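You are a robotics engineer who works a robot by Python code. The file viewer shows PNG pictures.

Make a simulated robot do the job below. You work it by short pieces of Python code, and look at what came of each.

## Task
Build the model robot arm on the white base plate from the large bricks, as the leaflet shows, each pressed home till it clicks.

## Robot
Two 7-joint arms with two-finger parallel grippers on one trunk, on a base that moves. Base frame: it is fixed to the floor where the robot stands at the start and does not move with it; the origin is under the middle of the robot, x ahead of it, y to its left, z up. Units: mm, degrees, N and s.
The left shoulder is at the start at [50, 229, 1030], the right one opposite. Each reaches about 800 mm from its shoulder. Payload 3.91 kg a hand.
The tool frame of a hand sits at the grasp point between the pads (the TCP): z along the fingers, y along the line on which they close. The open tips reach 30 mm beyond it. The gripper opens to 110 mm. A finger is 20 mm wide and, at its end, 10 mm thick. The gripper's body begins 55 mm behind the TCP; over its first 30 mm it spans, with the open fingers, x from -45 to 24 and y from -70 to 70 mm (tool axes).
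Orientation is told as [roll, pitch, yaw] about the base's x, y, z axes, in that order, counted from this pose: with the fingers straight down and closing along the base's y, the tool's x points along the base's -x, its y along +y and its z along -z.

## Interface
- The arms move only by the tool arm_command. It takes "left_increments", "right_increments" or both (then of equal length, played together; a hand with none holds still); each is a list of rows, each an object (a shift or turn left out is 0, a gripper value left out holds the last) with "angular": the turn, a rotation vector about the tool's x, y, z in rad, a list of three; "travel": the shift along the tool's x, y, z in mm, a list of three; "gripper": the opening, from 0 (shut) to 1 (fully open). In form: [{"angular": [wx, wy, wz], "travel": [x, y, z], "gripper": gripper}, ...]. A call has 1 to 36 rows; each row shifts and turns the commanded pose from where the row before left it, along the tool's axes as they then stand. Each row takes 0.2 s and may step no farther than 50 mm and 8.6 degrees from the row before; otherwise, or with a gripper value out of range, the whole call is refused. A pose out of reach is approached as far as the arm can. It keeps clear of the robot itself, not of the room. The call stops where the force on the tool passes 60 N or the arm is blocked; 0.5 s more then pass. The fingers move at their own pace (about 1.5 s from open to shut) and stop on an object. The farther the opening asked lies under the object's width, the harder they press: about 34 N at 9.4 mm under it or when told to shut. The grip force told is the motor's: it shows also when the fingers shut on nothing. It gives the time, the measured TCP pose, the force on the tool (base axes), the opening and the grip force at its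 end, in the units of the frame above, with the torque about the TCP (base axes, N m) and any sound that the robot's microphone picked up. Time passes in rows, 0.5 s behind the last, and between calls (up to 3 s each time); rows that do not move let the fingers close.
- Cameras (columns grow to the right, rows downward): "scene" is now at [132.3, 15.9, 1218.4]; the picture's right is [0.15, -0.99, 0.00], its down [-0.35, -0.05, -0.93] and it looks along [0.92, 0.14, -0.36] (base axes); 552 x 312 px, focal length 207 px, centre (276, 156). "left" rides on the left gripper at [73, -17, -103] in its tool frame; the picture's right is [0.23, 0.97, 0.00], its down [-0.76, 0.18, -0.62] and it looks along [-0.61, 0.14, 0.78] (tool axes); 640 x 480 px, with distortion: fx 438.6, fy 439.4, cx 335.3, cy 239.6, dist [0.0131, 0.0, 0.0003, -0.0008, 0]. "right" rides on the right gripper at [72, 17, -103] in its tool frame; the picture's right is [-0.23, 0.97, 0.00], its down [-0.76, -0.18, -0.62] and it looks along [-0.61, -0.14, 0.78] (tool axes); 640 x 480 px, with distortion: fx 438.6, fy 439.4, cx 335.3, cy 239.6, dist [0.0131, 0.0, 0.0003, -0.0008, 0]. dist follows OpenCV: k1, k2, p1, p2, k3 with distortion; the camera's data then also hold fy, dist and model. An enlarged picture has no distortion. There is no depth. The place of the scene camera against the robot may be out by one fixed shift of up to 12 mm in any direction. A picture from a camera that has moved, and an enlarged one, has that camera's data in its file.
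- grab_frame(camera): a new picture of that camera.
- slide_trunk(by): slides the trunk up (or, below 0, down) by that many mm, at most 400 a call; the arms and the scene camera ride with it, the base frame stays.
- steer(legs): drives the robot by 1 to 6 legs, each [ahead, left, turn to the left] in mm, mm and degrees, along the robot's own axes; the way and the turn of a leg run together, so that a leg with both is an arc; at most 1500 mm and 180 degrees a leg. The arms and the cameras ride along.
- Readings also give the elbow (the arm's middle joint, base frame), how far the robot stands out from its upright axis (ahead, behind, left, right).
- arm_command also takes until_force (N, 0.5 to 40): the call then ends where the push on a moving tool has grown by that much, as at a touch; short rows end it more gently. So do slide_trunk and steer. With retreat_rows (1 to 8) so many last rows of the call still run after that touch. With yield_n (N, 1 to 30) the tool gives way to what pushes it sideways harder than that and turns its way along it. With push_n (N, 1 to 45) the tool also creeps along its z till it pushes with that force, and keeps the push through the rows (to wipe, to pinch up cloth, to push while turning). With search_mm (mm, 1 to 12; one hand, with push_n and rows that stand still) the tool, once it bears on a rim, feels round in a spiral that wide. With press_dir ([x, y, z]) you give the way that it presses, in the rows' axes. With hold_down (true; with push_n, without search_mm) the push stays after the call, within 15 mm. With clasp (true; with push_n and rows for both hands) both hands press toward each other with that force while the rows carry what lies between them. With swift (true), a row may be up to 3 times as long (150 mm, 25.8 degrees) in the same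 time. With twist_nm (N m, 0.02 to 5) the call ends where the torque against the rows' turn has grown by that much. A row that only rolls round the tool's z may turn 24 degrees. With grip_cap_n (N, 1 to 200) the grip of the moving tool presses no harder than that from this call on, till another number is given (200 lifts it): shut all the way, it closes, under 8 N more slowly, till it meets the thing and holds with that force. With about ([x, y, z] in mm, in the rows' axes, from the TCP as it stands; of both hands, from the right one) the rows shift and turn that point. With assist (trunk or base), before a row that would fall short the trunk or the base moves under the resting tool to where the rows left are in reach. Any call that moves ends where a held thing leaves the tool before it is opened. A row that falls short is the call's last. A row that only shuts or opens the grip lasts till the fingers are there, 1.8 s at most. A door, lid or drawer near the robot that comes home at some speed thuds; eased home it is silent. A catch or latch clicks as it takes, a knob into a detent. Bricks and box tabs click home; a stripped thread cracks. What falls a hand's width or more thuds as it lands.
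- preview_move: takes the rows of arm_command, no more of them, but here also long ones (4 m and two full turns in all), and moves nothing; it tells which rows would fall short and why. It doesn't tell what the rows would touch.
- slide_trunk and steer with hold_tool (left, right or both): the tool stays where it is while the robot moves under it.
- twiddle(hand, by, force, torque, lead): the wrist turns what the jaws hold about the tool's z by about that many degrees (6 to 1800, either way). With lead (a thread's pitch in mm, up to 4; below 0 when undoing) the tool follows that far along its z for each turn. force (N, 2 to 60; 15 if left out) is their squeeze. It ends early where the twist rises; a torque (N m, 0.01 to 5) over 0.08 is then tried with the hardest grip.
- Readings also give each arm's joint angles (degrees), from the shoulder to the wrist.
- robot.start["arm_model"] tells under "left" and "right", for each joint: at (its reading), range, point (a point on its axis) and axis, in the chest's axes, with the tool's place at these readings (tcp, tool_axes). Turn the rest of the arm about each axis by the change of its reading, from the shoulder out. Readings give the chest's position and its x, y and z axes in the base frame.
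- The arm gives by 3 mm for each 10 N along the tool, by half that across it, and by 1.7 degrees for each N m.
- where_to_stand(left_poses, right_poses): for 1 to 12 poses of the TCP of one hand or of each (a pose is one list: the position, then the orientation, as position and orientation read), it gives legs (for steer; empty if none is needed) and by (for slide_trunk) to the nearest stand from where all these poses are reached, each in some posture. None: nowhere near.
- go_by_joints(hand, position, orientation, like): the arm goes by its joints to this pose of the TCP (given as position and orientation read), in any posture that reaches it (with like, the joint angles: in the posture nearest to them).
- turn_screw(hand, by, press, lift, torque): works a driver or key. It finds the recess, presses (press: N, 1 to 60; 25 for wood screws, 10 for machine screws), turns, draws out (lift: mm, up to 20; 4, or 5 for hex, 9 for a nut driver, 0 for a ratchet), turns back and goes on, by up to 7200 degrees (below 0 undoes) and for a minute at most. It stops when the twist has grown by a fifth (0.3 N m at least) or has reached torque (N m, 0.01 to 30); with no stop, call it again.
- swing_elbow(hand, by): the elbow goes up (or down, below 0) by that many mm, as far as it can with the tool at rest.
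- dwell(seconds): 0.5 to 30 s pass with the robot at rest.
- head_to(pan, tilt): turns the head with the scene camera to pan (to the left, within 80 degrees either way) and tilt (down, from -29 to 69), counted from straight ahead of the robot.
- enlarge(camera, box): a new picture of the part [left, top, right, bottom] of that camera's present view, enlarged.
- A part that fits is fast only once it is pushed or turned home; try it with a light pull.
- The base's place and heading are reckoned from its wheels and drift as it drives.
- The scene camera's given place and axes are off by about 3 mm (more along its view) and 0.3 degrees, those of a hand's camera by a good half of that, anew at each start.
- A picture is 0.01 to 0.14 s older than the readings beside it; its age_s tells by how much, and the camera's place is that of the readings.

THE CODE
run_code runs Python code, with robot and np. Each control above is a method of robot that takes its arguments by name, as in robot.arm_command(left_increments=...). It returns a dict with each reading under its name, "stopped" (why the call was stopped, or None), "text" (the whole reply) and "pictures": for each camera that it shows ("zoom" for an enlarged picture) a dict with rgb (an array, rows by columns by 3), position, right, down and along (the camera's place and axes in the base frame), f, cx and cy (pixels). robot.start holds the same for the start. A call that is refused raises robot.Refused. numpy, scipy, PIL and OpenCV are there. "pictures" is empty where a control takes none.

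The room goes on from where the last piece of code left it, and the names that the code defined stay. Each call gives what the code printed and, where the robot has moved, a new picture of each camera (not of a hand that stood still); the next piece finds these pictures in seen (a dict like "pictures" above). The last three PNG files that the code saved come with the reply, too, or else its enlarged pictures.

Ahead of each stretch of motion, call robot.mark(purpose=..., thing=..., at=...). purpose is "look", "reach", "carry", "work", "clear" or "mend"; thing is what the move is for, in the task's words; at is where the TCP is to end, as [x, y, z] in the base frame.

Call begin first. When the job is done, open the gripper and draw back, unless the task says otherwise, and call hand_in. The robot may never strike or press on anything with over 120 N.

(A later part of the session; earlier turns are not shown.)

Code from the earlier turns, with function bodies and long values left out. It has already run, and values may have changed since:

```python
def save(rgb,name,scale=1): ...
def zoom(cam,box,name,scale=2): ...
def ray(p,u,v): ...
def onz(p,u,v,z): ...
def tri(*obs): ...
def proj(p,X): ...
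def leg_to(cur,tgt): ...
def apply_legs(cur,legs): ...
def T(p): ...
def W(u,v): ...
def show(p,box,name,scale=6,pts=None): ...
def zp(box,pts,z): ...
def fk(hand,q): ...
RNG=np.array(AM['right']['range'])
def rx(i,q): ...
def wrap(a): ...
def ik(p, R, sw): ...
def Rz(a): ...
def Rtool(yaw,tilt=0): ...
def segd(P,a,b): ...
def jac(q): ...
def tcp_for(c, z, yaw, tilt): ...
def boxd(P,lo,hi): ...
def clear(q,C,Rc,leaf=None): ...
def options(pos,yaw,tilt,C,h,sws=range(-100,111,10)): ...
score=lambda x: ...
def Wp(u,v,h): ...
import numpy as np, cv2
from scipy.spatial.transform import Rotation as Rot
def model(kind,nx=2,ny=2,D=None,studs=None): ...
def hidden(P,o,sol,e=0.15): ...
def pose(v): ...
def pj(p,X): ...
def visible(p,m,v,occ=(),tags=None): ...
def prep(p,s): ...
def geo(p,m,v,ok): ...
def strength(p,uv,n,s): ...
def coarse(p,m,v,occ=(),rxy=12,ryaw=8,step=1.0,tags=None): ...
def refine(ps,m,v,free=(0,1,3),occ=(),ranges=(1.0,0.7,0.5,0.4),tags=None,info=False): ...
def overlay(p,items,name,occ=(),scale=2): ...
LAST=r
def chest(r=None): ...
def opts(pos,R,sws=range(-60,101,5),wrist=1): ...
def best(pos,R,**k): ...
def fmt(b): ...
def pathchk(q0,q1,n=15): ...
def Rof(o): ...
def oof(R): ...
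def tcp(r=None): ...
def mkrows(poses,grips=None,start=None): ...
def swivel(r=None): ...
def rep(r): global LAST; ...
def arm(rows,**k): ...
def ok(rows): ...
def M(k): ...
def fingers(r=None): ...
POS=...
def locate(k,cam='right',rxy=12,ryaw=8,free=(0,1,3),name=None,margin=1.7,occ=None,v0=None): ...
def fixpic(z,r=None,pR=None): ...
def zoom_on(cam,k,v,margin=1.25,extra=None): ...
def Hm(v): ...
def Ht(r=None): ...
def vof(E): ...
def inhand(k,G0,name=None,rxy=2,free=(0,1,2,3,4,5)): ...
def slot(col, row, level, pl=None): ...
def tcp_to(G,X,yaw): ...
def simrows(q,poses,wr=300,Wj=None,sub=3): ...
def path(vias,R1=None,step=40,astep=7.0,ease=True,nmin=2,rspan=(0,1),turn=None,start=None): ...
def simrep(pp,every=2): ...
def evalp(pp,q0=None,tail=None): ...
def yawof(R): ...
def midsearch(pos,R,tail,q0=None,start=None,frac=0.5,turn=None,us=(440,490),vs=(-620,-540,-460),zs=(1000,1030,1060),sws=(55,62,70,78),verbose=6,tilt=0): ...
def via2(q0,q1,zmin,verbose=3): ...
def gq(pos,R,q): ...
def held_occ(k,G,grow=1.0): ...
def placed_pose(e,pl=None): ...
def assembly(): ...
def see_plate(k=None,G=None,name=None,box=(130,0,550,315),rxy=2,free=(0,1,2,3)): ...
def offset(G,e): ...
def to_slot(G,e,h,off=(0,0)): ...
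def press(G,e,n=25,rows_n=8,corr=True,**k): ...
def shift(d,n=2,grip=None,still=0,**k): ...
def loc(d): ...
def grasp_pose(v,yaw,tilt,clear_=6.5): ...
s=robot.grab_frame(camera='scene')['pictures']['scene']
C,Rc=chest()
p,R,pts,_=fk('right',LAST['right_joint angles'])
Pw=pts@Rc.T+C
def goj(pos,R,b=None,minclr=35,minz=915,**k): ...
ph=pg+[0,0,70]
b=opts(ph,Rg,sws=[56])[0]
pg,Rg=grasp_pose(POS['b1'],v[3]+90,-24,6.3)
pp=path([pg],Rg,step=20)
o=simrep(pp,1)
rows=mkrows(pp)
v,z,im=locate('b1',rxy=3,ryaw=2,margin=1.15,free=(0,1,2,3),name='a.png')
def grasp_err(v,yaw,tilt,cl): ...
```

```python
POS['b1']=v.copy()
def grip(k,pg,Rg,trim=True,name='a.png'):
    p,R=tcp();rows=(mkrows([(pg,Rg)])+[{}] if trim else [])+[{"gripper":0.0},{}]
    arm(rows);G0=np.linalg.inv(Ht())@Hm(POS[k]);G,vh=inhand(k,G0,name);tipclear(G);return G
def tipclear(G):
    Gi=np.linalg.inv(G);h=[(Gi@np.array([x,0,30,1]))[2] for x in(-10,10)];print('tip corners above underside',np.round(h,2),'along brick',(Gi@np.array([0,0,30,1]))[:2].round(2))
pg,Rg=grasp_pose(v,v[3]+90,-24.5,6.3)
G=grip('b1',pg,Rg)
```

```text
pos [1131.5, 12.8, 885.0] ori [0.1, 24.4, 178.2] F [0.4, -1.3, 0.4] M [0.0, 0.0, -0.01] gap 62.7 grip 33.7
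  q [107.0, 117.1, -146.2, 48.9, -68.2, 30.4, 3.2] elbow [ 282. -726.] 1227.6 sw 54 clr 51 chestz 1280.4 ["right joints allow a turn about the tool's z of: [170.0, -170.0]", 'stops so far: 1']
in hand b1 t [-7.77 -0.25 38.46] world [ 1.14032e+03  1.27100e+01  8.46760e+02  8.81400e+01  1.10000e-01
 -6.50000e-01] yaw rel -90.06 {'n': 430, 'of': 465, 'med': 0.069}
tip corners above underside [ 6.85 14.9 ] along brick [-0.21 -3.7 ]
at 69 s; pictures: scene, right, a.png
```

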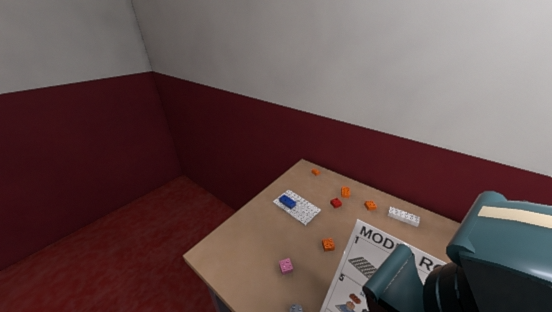

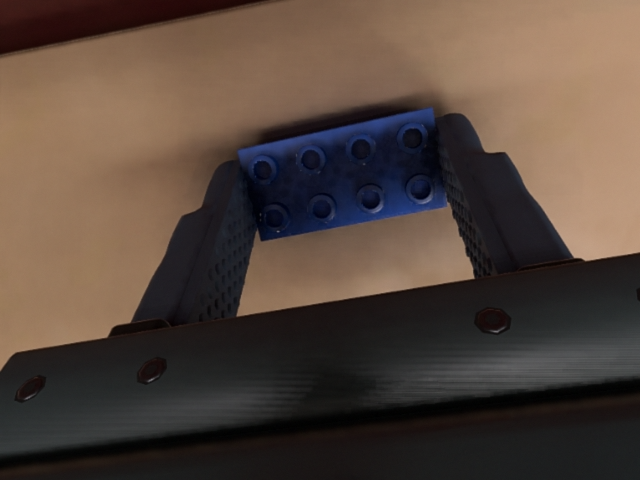

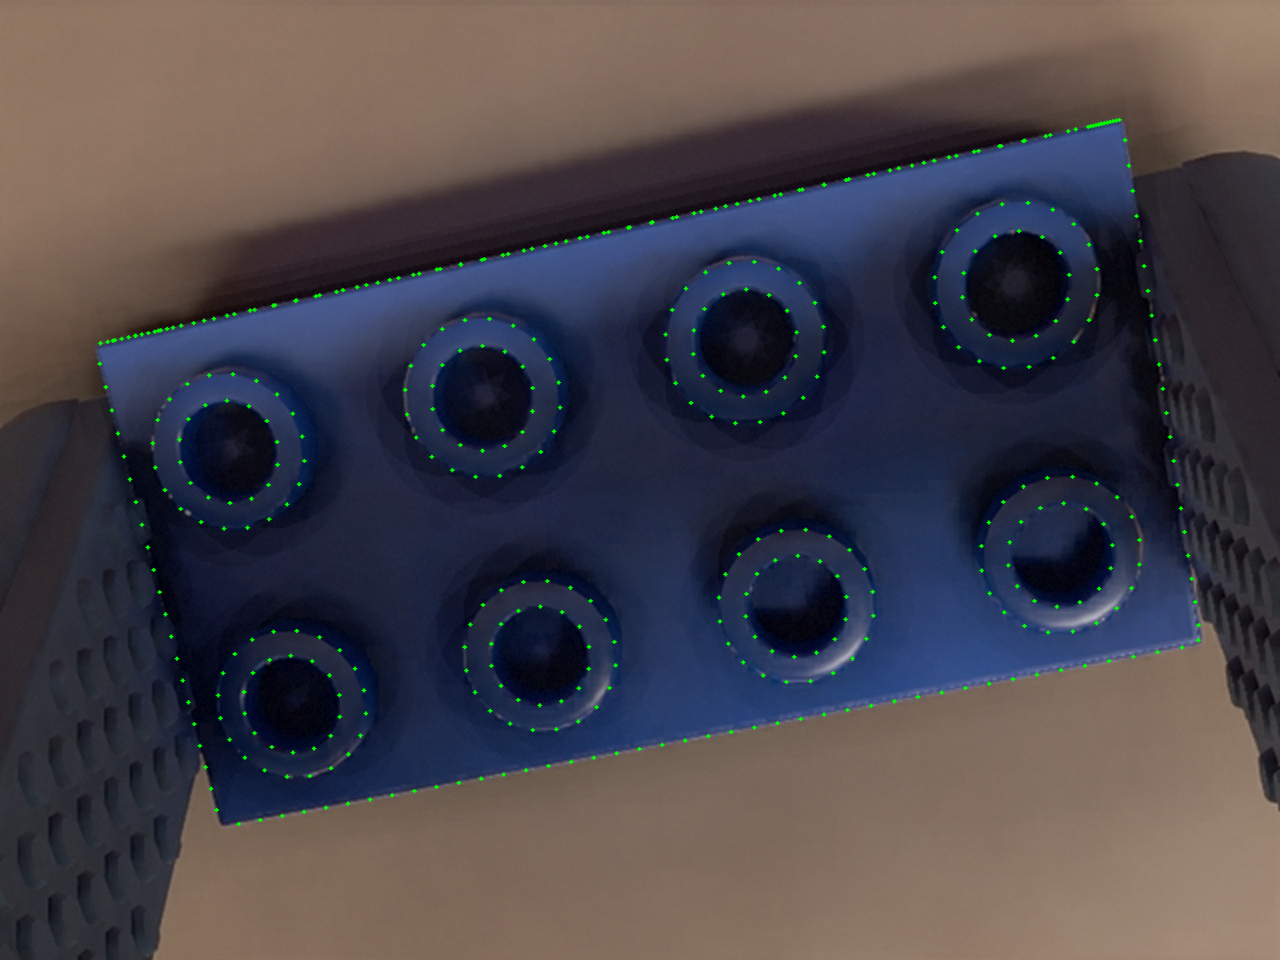

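```python
def inhand(k,G0,name=None,rxy=2,level=False):
    v0=vof(Ht()@G0);m=M(k);occ=[(a,b,[s if i>1 else ('box',[-11,s[1][1]+(1.5 if i==0 else 0),-55],[11,s[2][1]-(1.5 if i==1 else 0),30.5],None) for i,s in enumerate(c)]) for a,b,c in fingers()]
    if level: v0[4:]=0
    z=zoom_on('right',k,v0,1.15);v=coarse(z,m,v0,occ,rxy,2,0.5) if rxy else v0
    v,s=refine(z,m,v,(0,1,2,3),occ);v,s=refine(z,m,v,(0,1,2,3),occ,ranges=(.4,.3));G=np.linalg.inv(Ht())@Hm(v)
    v6,s6=refine(z,m,v,(0,1,2,3,4,5),occ,ranges=(.4,.3))
    print('in hand',k,'t',G[:3,3].round(2),'world',v[:4].round(2),'lean',v[4:].round(2),'free lean',v6[4:].round(2),s);overlay(z,[(m,v)],name,occ);return G,v
G,vh=inhand('b1',G,None,0,level=True);tipclear(G)
e=('b1',2.5,3.5,0,0)
pos,R=to_slot(G,e,55);print(pos,oof(R))
robot.mark(purpose="carry",thing="second blue brick",at=[float(x) for x in to_slot(G,e,0)[0].round()])
p0,R0=tcp();pp=path([p0+[0,0,85]],R0,step=30);o=simrep(pp,9)
b=opts(pos,R,sws=[50])[0];print(fmt(b),pathchk(o[-1][0],b[1])[0]);print(simrows(b[1],[(pos-[0,0,55],R)])[-1])
rows=mkrows(pp)
if ok(rows):
    r=arm(rows);r=goj(pos,R,b,minz=930)
    G,vh=inhand('b1',G,None,0);see_plate('b1',G,'a.png',rxy=4);offset(G,e)
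```

```text
in hand b1 t [-7.93 -0.21 38.27] world [1140.09   12.67  846.87   88.16] lean [0. 0.] free lean [ 0.03 -0.66] {'n': 388, 'of': 417, 'med': 0.091}
tip corners above underside [ 6.68 14.94] along brick [-0.19 -3.81]
[961.17897629 623.65321065 948.03669281] [1.00000000e-01 2.44000000e+01 1.69565096e+02]
4 [ 612. -723.] 970 [  83.  121. -122.   61.  -71.   36.    9.] clr 97 sw 55 err 0.1
sw 50 q [  96.   44. -137.   66.  -93.   59.  110.] marg 10 clr 99 sv 0.28 {'minclr': np.float64(85.0), 'minz': np.float64(915.0), 'maxz': np.float64(970.0), 'dev': np.float64(81.0), 'maxu': np.float64(616.0)}
(array([  87.32527031,   40.07084969, -136.38255726,   58.38282292,
        -92.38349278,   54.01235416,  110.28961641]), np.float64(73.20013813575471), np.float64(46.38353026315671), np.float64(0.04864946642945807))
pos [1131.0, 15.1, 971.2] ori [0.2, 24.4, 178.3] F [0.5, -0.7, 0.5] M [-0.01, 0.0, 0.01] gap 62.7 grip 33.9
  q [83.5, 121.0, -121.5, 61.2, -71.8, 35.9, 10.2] elbow [ 270. -750.] 1287.7 sw 55 clr 100 chestz 1283.2 ["right joints allow a turn about the tool's z of: [230.0, -180.0]", 'stops so far: 1']
sw 50 q [  96.   44. -137.   66.  -93.   59.  110.] marg 10 clr 99 sv 0.28 {'minclr': 88.0, 'minz': 919.0, 'maxz': 973.0, 'dev': 81.0, 'maxu': 615.0}
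Traceback (most recent call last):
  File "code57", line 17, in <module>
    r=arm(rows);r=goj(pos,R,b,minz=930)
                  ~~~^^^^^^^^^^^^^^^^^^
  File "code54", line 4, in goj
    assert c['minclr']>=minclr and c['dev']<195 and c['minz']>=minz and c['minz']>min(pos[2],tcp()[0][2])-45 and c['maxu']<635, 'path not accepted'
           ^^^^^^^^^^^^^^^^^^^^^^^^^^^^^^^^^^^^^^^^^^^^^^^^^^^^^^^^^^^^^^^^^^^^^^^^^^^^^^^^^^^^^^^^^^^^^^^^^^^^^^^^^^^^^^^^^^^
AssertionError: path not accepted
at 70 s; pictures: scene, right, 245_zoom.png
```

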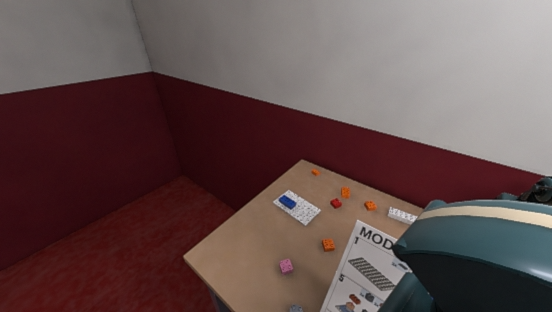

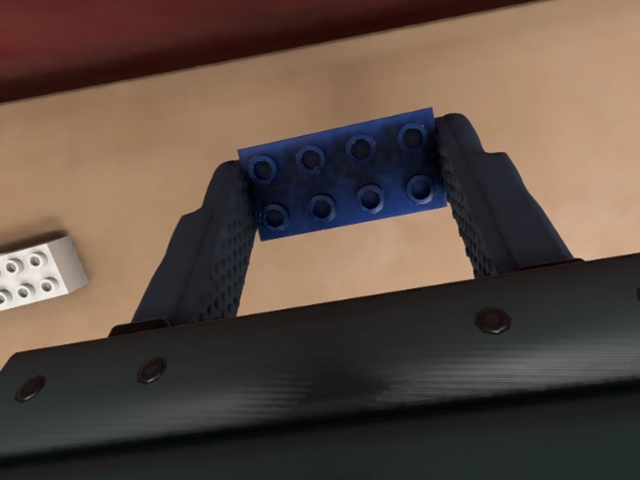

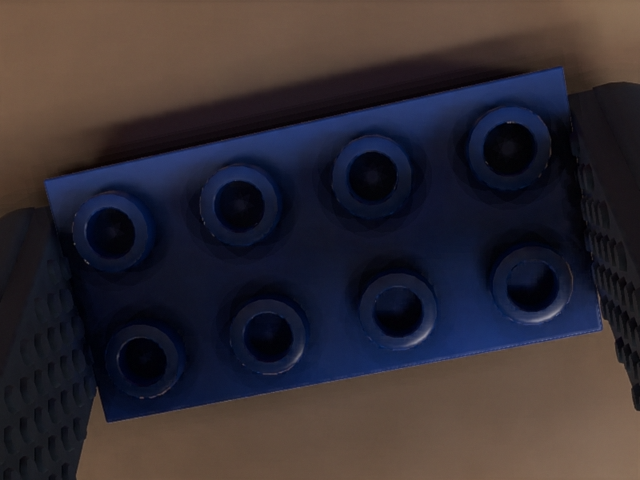

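```python
def plan_to(pf,R,q0=None,z0=None,hs=(55,70,85,100,120,150),minz=935,sws=range(35,81,5),finclr=42,off=np.zeros(3)):
    q0=LAST['right_joint angles'] if q0 is None else q0;z0=tcp()[0][2] if z0 is None else z0
    for h in hs:
        pos=pf+[0,0,h]+off;good=[]
        for b in opts(pos,R,sws=sws):
            c=pathchk(q0,b[1])[0]
            if c['minz']<minz or c['minz']<min(pos[2],z0)-38 or c['minclr']<42 or c['dev']>180 or b[2]<7 or c['maxu']>632: continue
            o=simrows(b[1],[(pos+(pf-pos)*s,R) for s in (.33,.66,1)],sub=2);q=o[-1][0];mg=np.minimum(q-RNG[:,0],RNG[:,1]-q)[[0,1,2,4,5,6]].min()
            if min(x[1] for x in o)<finclr or o[-1][3]>0.5: continue
            good.append((min(o[-1][1]/65,(mg+4)/14),b,o[-1]))
        if good:
            s,b,o=max(good,key=lambda x:x[0]);print('hover',h,'final q',o[0].round(),'clr',round(o[1]));return pos,b
    return None,None
pf,R=to_slot(G,e,0);pos,b=plan_to(pf,R)
r=goj(pos,R,b,minz=930)
G,vh=inhand('b1',G,None,0);see_plate('b1',G,'a.png',rxy=4);offset(G,e)
```

```text
hover 55 final q [  79.   44. -118.   58. -105.   61.  109.] clr 55
sw 65 q [  86.   49. -117.   65. -105.   67.  109.] marg 30 clr 80 sv 0.31 {'minclr': 80.0, 'minz': 936.0, 'maxz': 973.0, 'dev': 83.0, 'maxu': 619.0}
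pos [960.3, 624.2, 947.3] ori [0.2, 24.4, 169.6] F [-0.7, 0.1, -0.3] M [0.01, -0.02, 0.0] gap 62.7 grip 32.7
  q [84.2, 49.4, -112.7, 65.8, -107.8, 69.4, 108.0] elbow [ 306. -386.] 1250.8 sw 69 clr 73 chestz 1280.3 ['stops so far: 1']
in hand b1 t [-8.05 -0.2  38.39] world [968.7  622.73 909.02  79.52] lean [-0.09  0.02] free lean [-0.1  -0.44] {'n': 393, 'of': 417, 'med': 0.097}
plate [948.   593.2  847.91  79.48] {'n': 798, 'of': 829, 'med': 0.142} moved [-0.09 -0.48 -0.59 -0.04]
brick - slot: xy [-0.87  0.99] height 54.71 yaw 0.045 lean [-0.09  0.02]
at 73 s; pictures: scene, right, a.png
```

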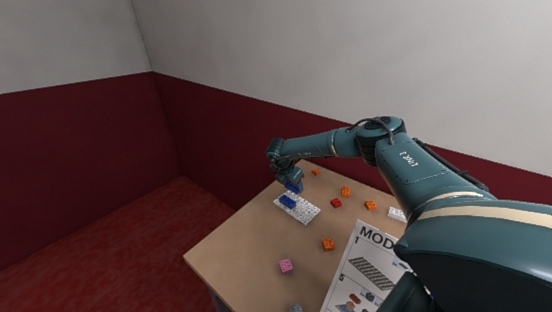

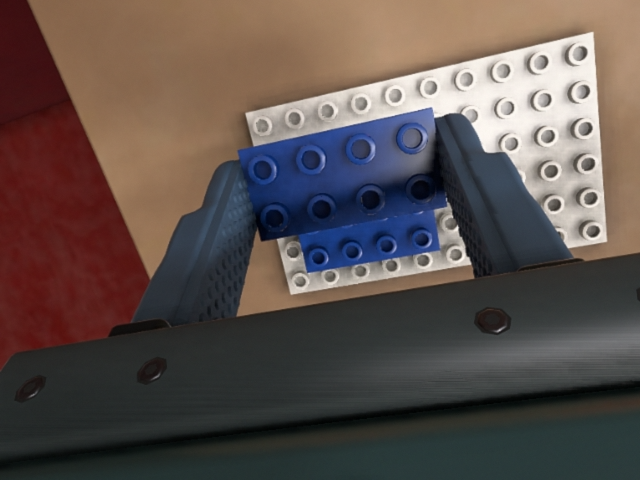

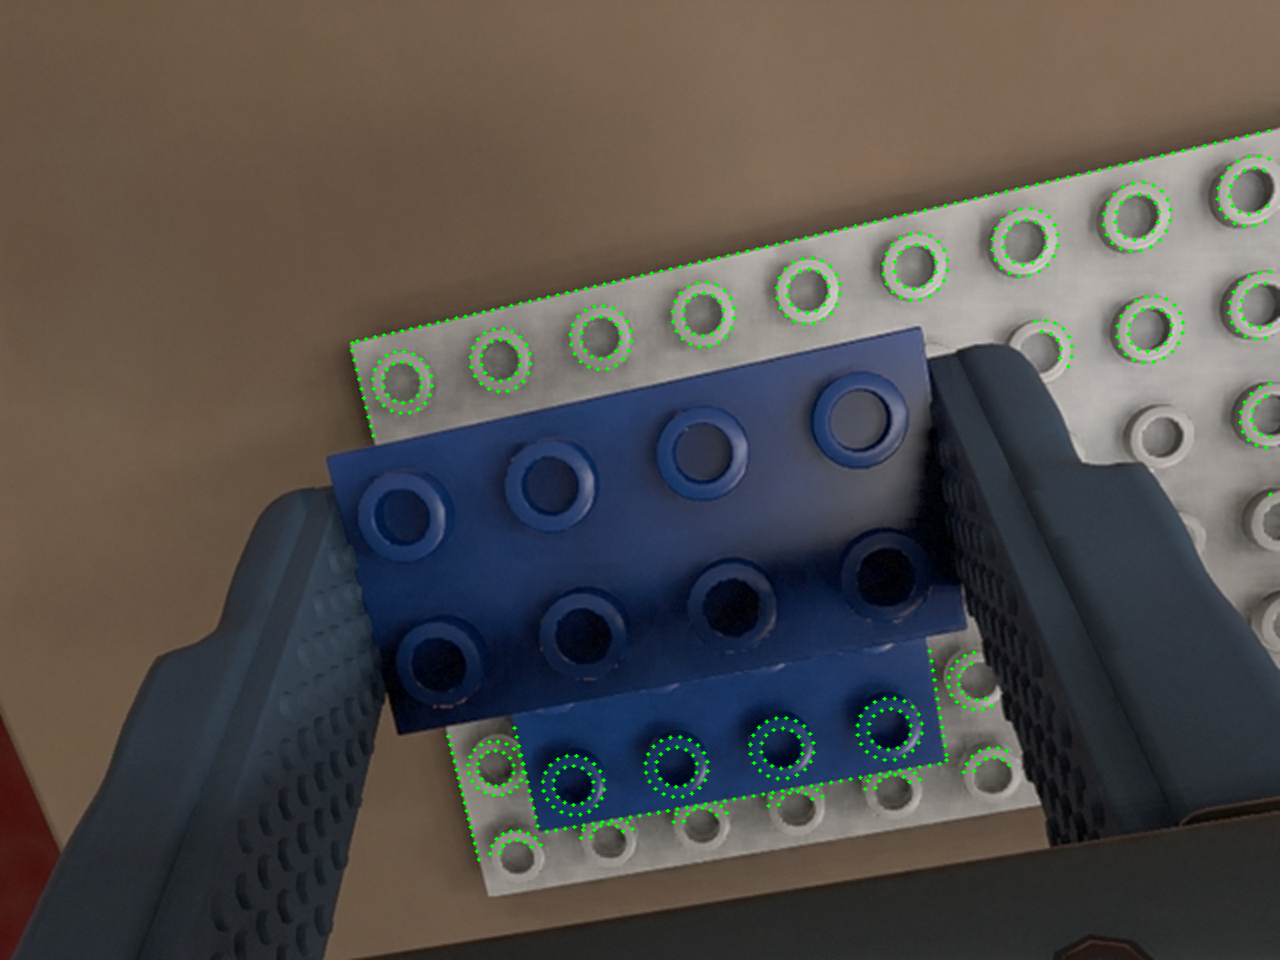

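```python
away=pose(POS['plate'])[0]@np.array([0,-1.,0])
pos,R=to_slot(G,e,8.5,3.0*away[:2])
pp=path([pos],R,step=18);o=simrep(pp,9);rows=mkrows(pp)
if ok(rows): r=arm(rows)
G,vh=inhand('b1',G,None,0);see_plate('b1',G,'a.png',box=(160,30,600,360),rxy=3);d=offset(G,e);print('away',d@away)
```

```text
4 [ 400. -128.] 901 [  78.   46. -113.   59. -108.   64.  108.] clr 53 sw 66 err 0.0
pos [964.3, 621.7, 900.9] ori [0.1, 24.4, 169.6] F [-0.3, 0.8, 0.2] M [0.0, 0.0, 0.0] gap 62.7 grip 33.5
  q [78.0, 46.2, -112.6, 59.4, -108.1, 63.9, 107.8] elbow [ 295. -378.] 1225.5 sw 66 clr 53 chestz 1280.3 ["right joints allow a turn about the tool's z of: [60.0, -280.0]", 'stops so far: 1']
in hand b1 t [-8.07 -0.23 38.46] world [972.73 620.32 862.54  79.57] lean [0. 0.] free lean [ 0.08 -0.43] {'n': 375, 'of': 417, 'med': 0.092}
plate [948.58 593.77 849.15  79.51] {'n': 710, 'of': 755, 'med': 0.119} moved [0.58 0.58 1.23 0.03]
brick - slot: xy [ 2.59 -2.01] height 6.99 yaw 0.06 lean [0. 0.]
away 2.912887163339074
at 74 s; pictures: scene, right, a.png
```

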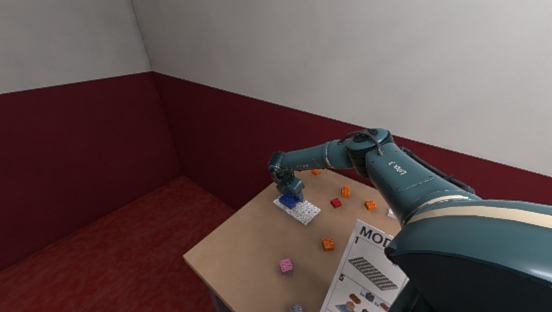

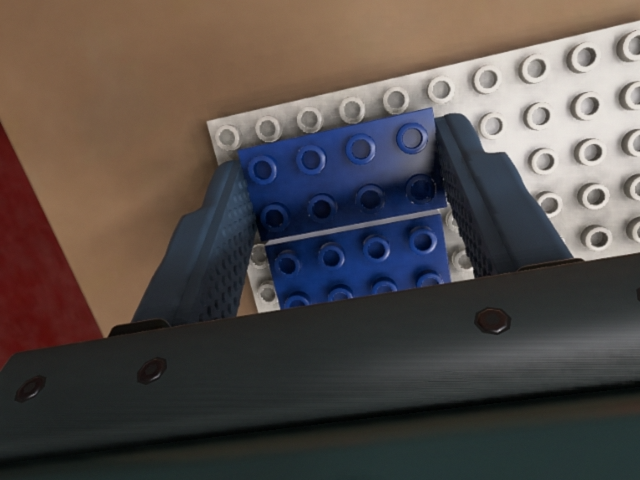

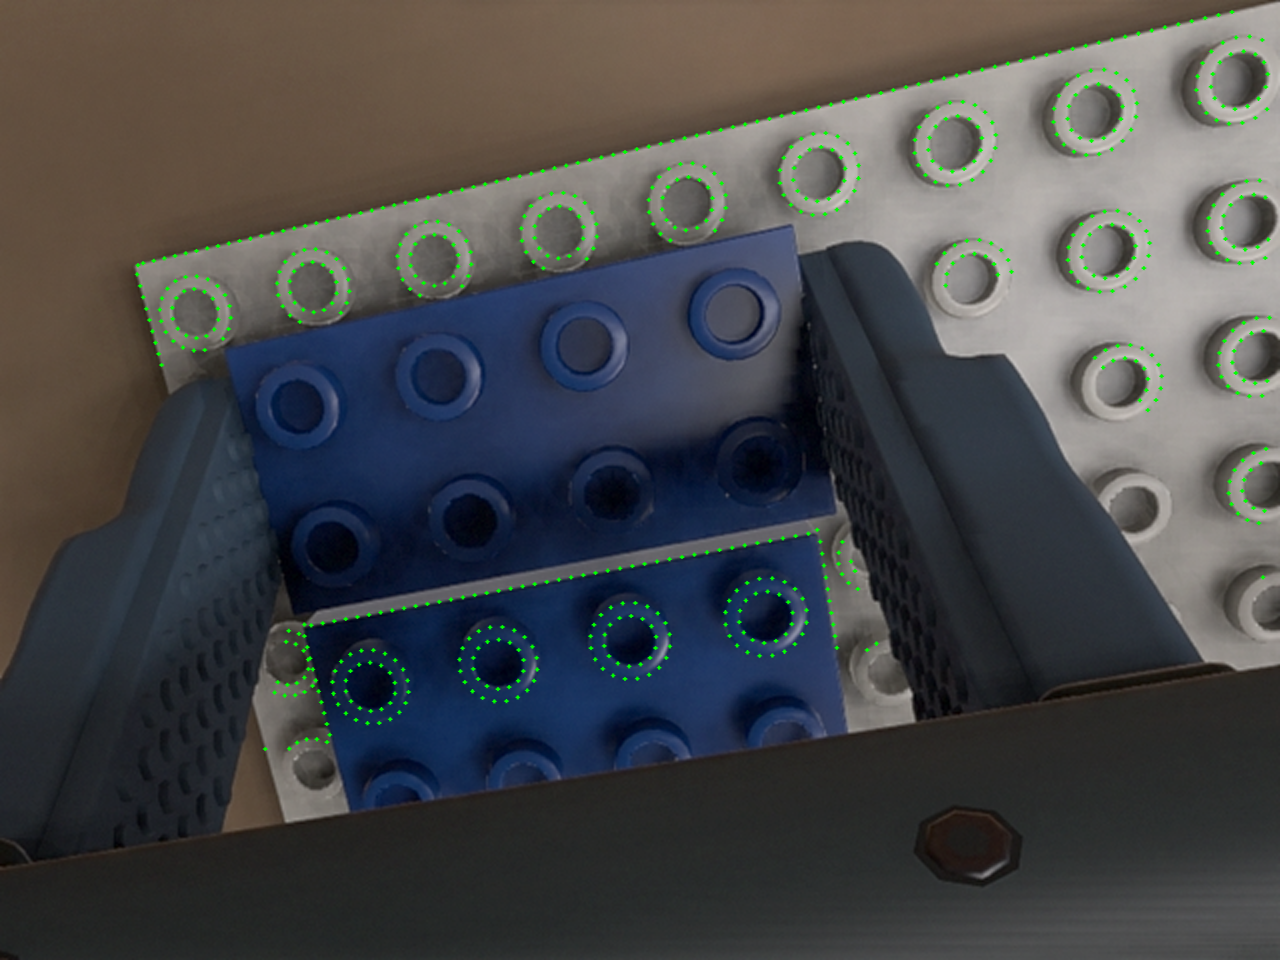

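```python
r=shift([-d[0],-d[1],0],2)
see_plate('b1',G,'a.png',box=(160,30,600,360),rxy=2);d=offset(G,e);print('away',d@away)
```

```text
pos [962.2, 624.9, 900.1] ori [0.1, 24.3, 169.8] F [0.2, -0.6, 0.3] M [-0.02, 0.04, -0.02] gap 62.7 grip 33.7
  q [78.0, 45.7, -112.4, 59.0, -107.9, 64.1, 107.8] elbow [ 293. -376.] 1222.9 sw 66 clr 52 chestz 1280.3 ["right joints allow a turn about the tool's z of: [60.0, -280.0]", 'stops so far: 1']
plate [948.6  593.77 847.86  79.69] {'n': 691, 'of': 723, 'med': 0.137} moved [ 0.02 -0.01 -1.28  0.18]
brick - slot: xy [0.5  1.18] height 7.46 yaw 0.08 lean [0.02 0.1 ]
away 0.27681180251113524
at 75 s; pictures: scene, right, a.png
```

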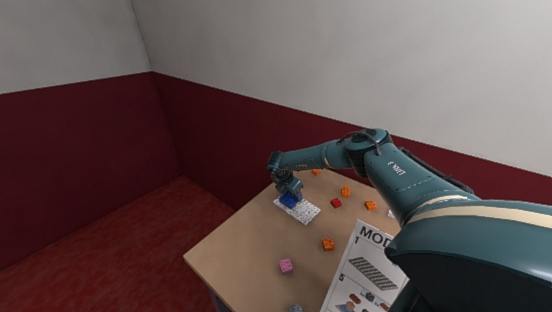

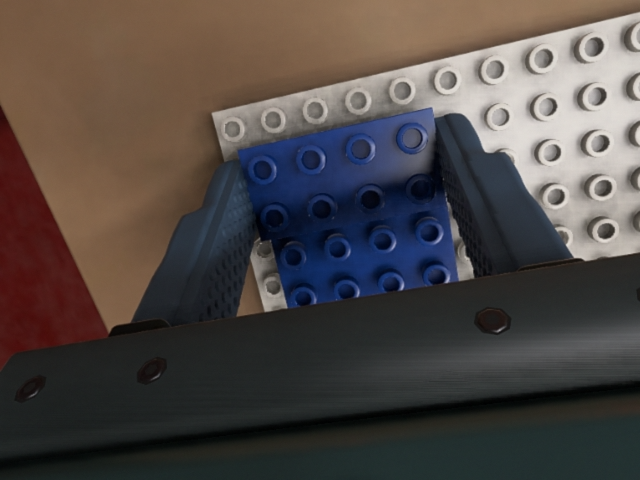

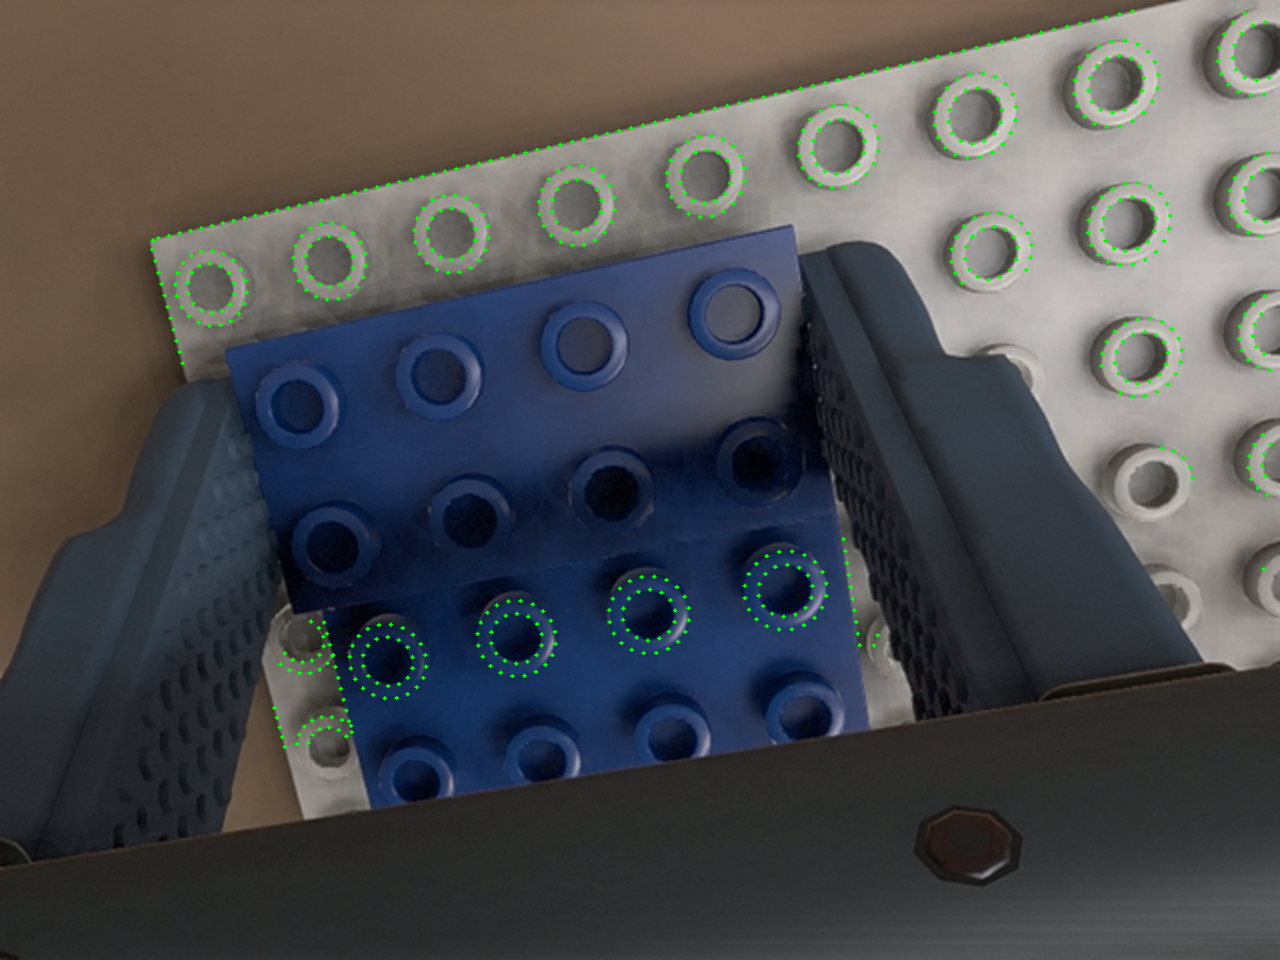

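```python
def press(G,e,n=25,rows_n=8,gain=0.7,**k):
    p,R=tcp();vb=vof(Ht()@G);vt=placed_pose(e);d=(vt[:3]-vb[:3])*gain;d[2]=0
    rows=[{"travel":[float(x) for x in R.T@d]}]+[{}]*rows_n
    return arm(rows,push_n=n,press_dir=[float(x) for x in R.T@np.array([0,0,-1.])],**k)
robot.mark(purpose="work",thing="second blue brick",at=[float(x) for x in to_slot(G,e,0)[0].round()])
r=press(G,e,26)
G2,vh=inhand('b1',G,None,0);see_plate('b1',G2,'a.png',box=(160,30,600,360),rxy=3);d=offset(G2,e)
```

```text
pos [962.7, 623.5, 897.5] ori [0.1, 24.8, 169.7] F [0.2, -3.5, 27.6] M [-0.33, 0.11, 0.1] gap 62.7 grip 33.9
  q [76.9, 44.8, -112.1, 57.1, -108.0, 63.5, 107.4] elbow [ 292. -373.] 1222.3 sw 66 clr 49 chestz 1280.1 ["right joints allow a turn about the tool's z of: [60.0, -280.0]", 'stops so far: 1']
in hand b1 t [-7.96 -0.2  38.31] world [971.43 622.05 859.38  79.65] lean [-0.07 -0.39] free lean [ 0.07 -0.44] {'n': 359, 'of': 417, 'med': 0.082}
plate [948.9  592.85 849.4   79.71] {'n': 669, 'of': 693, 'med': 0.137} moved [ 0.3  -0.91  1.54  0.02]
brick - slot: xy [1.07 0.57] height 3.58 yaw -0.06 lean [-0.07 -0.39]
at 77 s; pictures: scene, right, a.png
```

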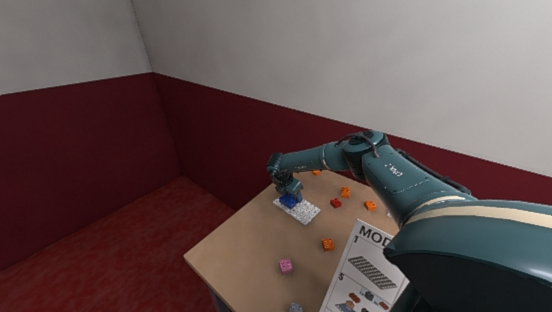

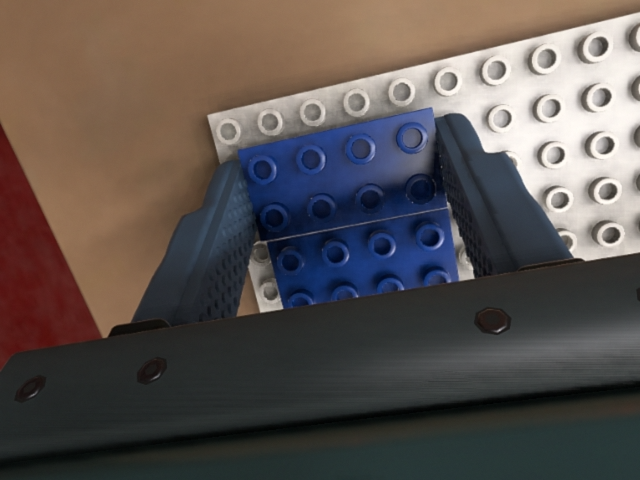

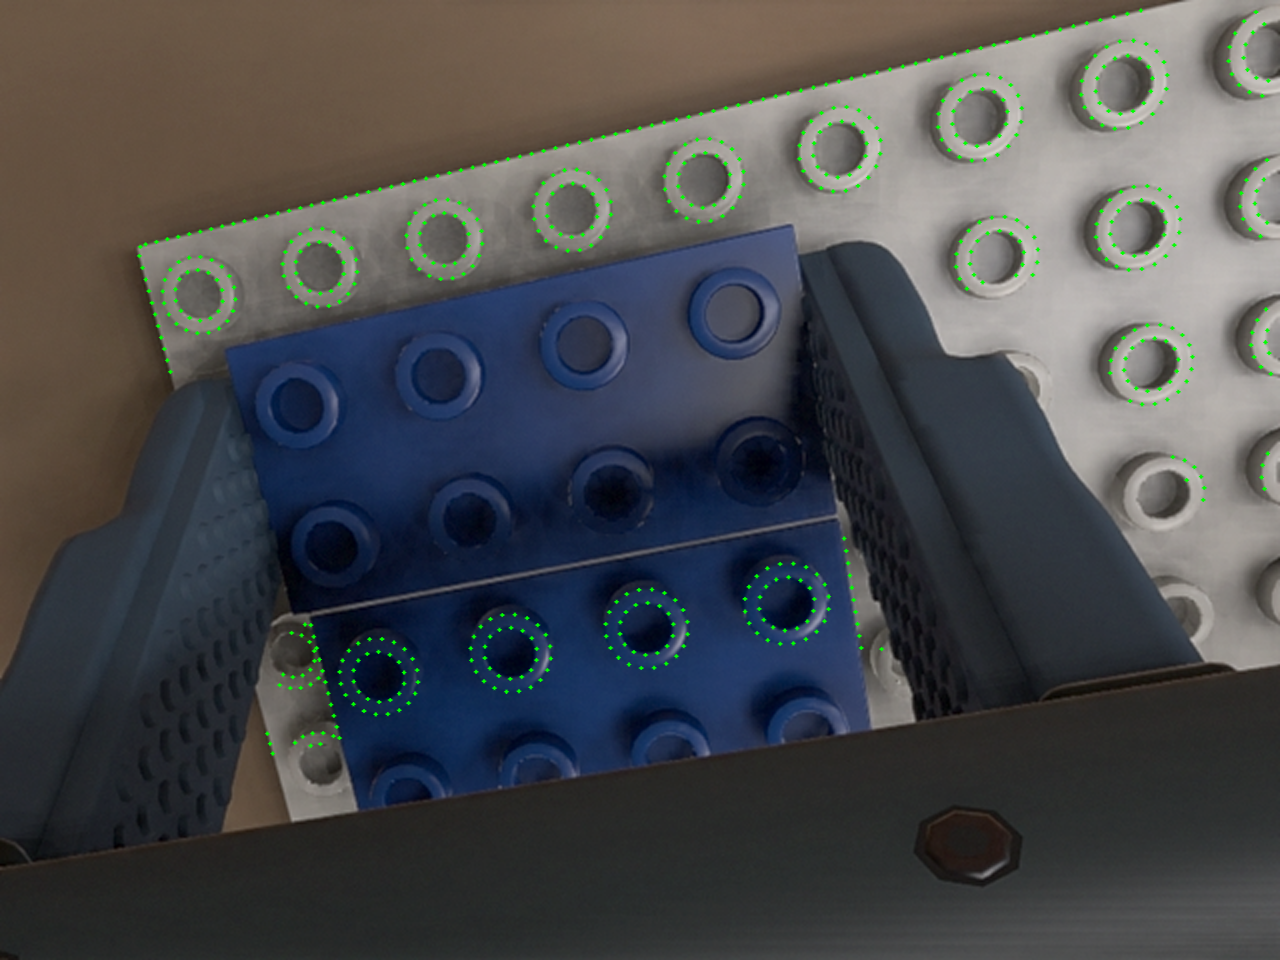

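```python
p,R=tcp();dd=-np.array([d[0],d[1],0])*1.3
rows=[{},{},{}]+[{"travel":loc(dd/2)}]*2+[{},{}]
r=arm(rows,push_n=5,press_dir=loc([0,0,-1]))
G2,vh=inhand('b1',G2,None,0);see_plate('b1',G2,'a.png',box=(160,30,600,360),rxy=3);d=offset(G2,e)
```

```text
pos [960.8, 624.3, 897.4] ori [0.0, 24.7, 169.7] F [1.2, 0.3, 5.3] M [-0.04, -0.11, 0.03] gap 62.7 grip 33.9
  q [77.3, 45.5, -112.2, 58.8, -108.5, 63.8, 108.3] elbow [ 294. -377.] 1223.3 sw 66 clr 50 chestz 1280.2 ["right joints allow a turn about the tool's z of: [60.0, -280.0]", 'stops so far: 1']
in hand b1 t [-7.9  -0.19 38.16] world [969.46 622.92 859.43  79.73] lean [ 0.04 -0.31] free lean [0.01 1.82] {'n': 347, 'of': 417, 'med': 0.09}
plate [947.01 593.8  849.28  79.68] {'n': 670, 'of': 694, 'med': 0.138} moved [-1.88  0.94 -0.12 -0.03]
brick - slot: xy [0.98 0.51] height 3.75 yaw 0.045 lean [ 0.04 -0.31]
at 79 s; pictures: scene, a.png
```

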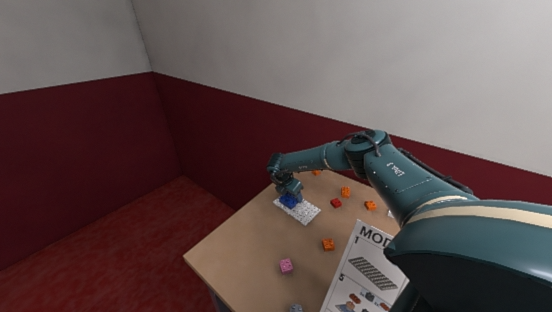

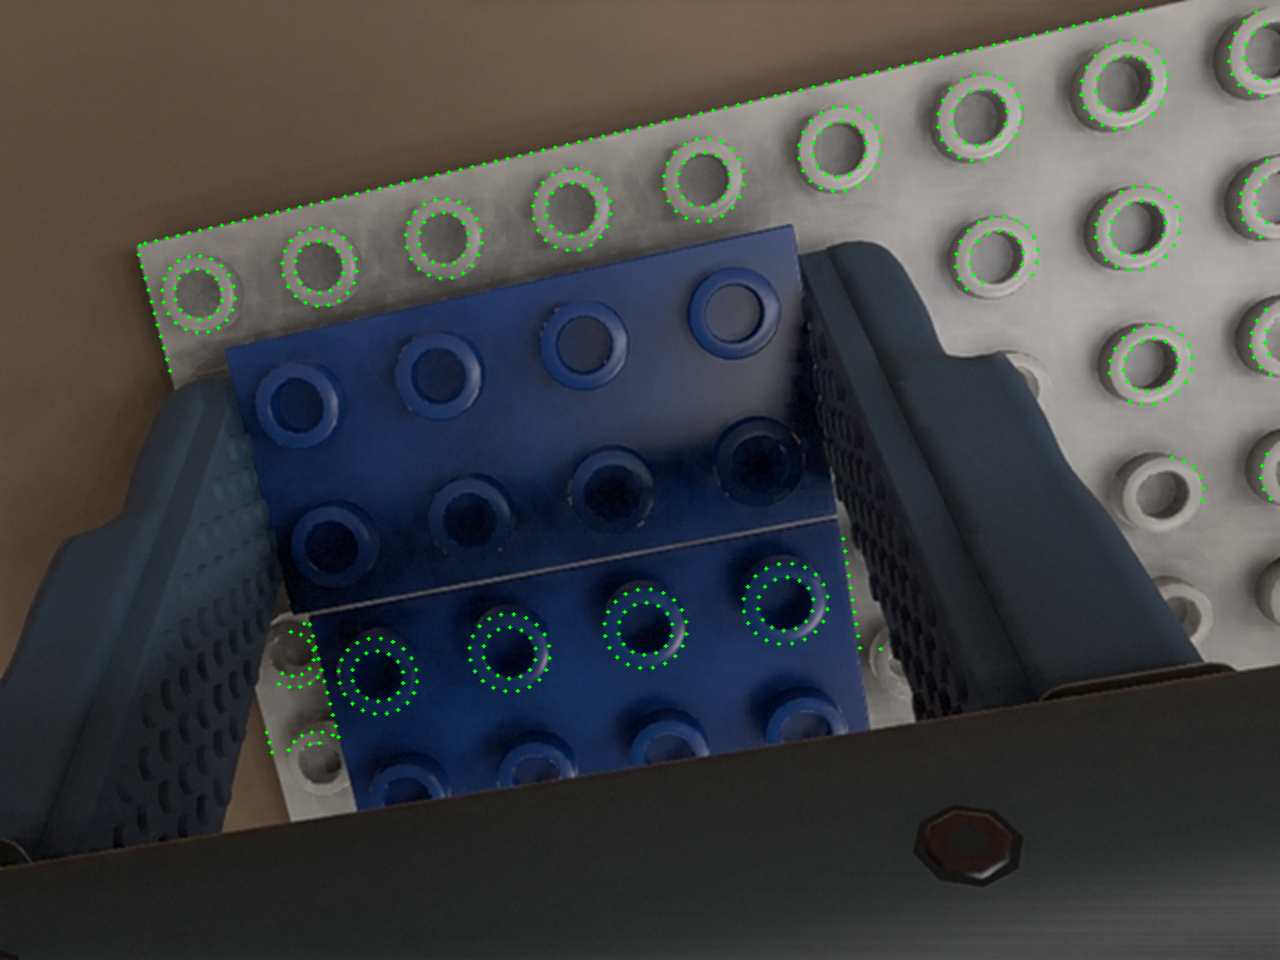

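```python
robot.mark(purpose="mend",thing="second blue brick",at=[float(x) for x in to_slot(G2,e,0)[0].round()])
r=shift([0,0,4.5],2)
G2,vh=inhand('b1',G2,None,0);see_plate('b1',G2,'a.png',box=(160,30,600,360),rxy=3);d=offset(G2,e)
```

```text
pos [959.6, 623.5, 900.1] ori [0.1, 24.4, 169.7] F [1.2, 0.2, -0.5] M [0.0, 0.02, 0.01] gap 62.7 grip 34.2
  q [77.7, 46.0, -112.2, 59.7, -108.5, 64.1, 108.4] elbow [ 295. -378.] 1222.6 sw 66 clr 52 chestz 1280.2 ["right joints allow a turn about the tool's z of: [60.0, -280.0]", 'stops so far: 1']
in hand b1 t [-7.92 -0.21 38.18] world [968.05 622.11 862.06  79.68] lean [0. 0.] free lean [0.21 0.76] {'n': 379, 'of': 417, 'med': 0.082}
plate [946.78 593.4  849.8   79.72] {'n': 684, 'of': 718, 'med': 0.138} moved [-0.24 -0.39  0.52  0.04]
brick - slot: xy [-0.18  0.08] height 5.86 yaw -0.045 lean [0. 0.]
at 79 s; pictures: scene, a.png
```

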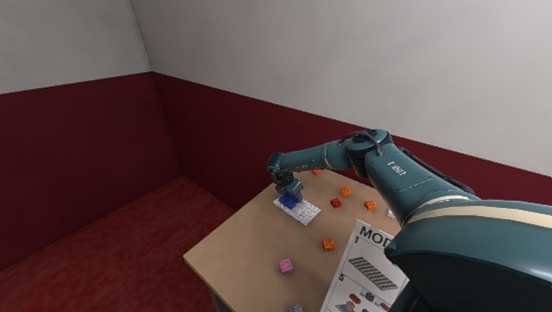

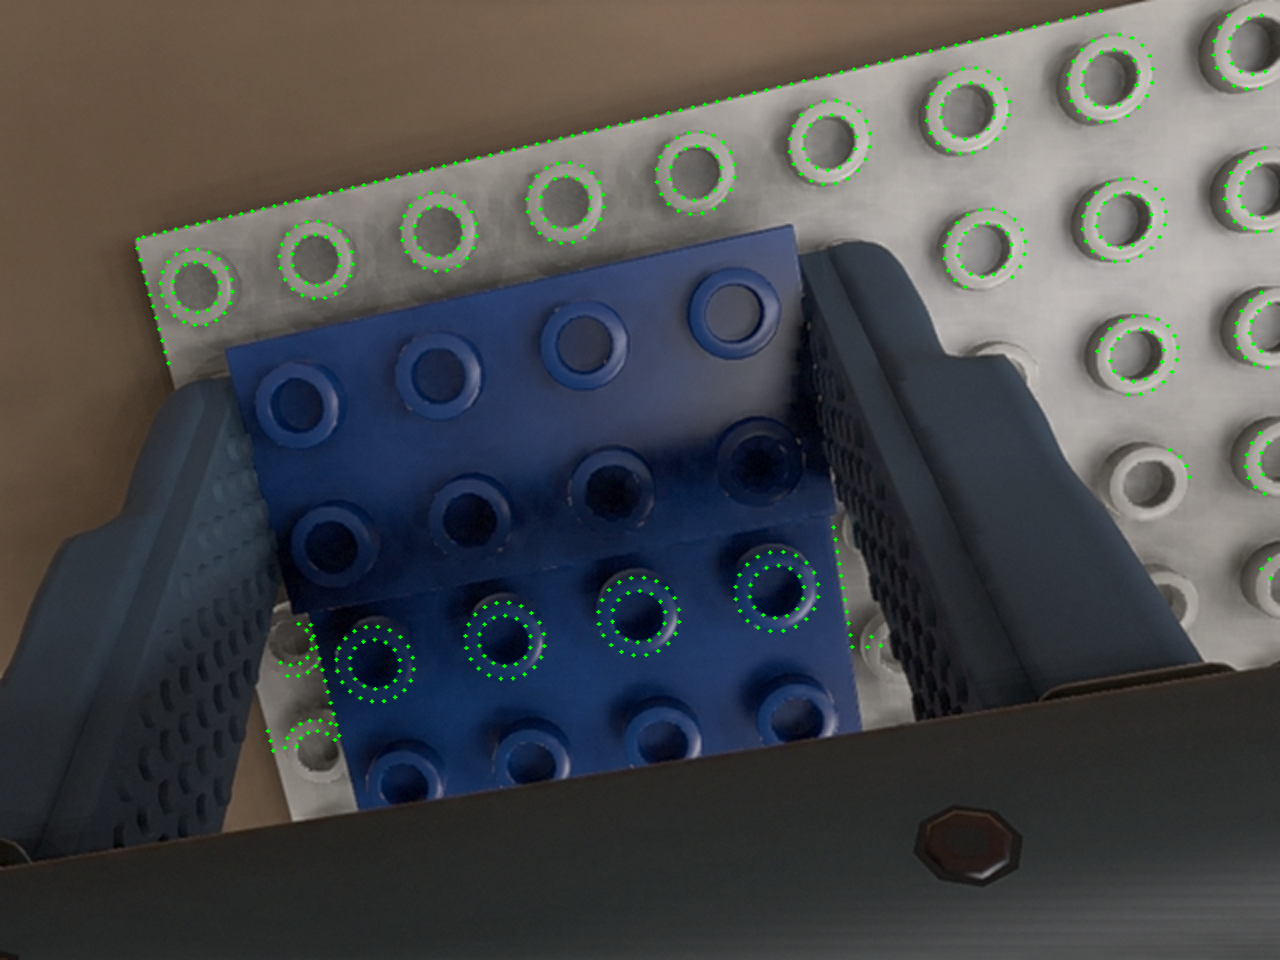

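```python
robot.mark(purpose="work",thing="second blue brick",at=[float(x) for x in to_slot(G2,e,0)[0].round()])
p,R=tcp()
r=arm([{"travel":loc(-0.8*away)}]+[{}]*8,push_n=26,press_dir=loc([0,0,-1]))
G2,vh=inhand('b1',G2,None,0);see_plate('b1',G2,'a.png',box=(160,30,600,360),rxy=3);d=offset(G2,e)
```

```text
pos [960.6, 623.2, 891.5] ori [0.1, 24.9, 169.6] F [-2.0, -5.0, 26.6] M [-0.23, -0.09, 0.09] gap 62.7 grip 34.0
  q [76.2, 44.6, -111.9, 57.2, -108.6, 63.3, 108.1] elbow [ 289. -372.] 1217.0 sw 66 clr 48 chestz 1281.4 ["right joints allow a turn about the tool's z of: [60.0, -280.0]", 'heard: click', 'stops so far: 1']
in hand b1 t [-7.98 -0.22 38.35] world [969.39 621.74 853.35  79.55] lean [-0.09 -0.49] free lean [ 0.03 -0.39] {'n': 374, 'of': 417, 'med': 0.084}
plate [947.65 592.98 847.48  79.64] {'n': 641, 'of': 667, 'med': 0.133} moved [ 0.87 -0.43 -2.32 -0.08]
brick - slot: xy [0.25 0.16] height -0.53 yaw -0.09 lean [-0.09 -0.49]
at 81 s; pictures: scene, right, a.png
```

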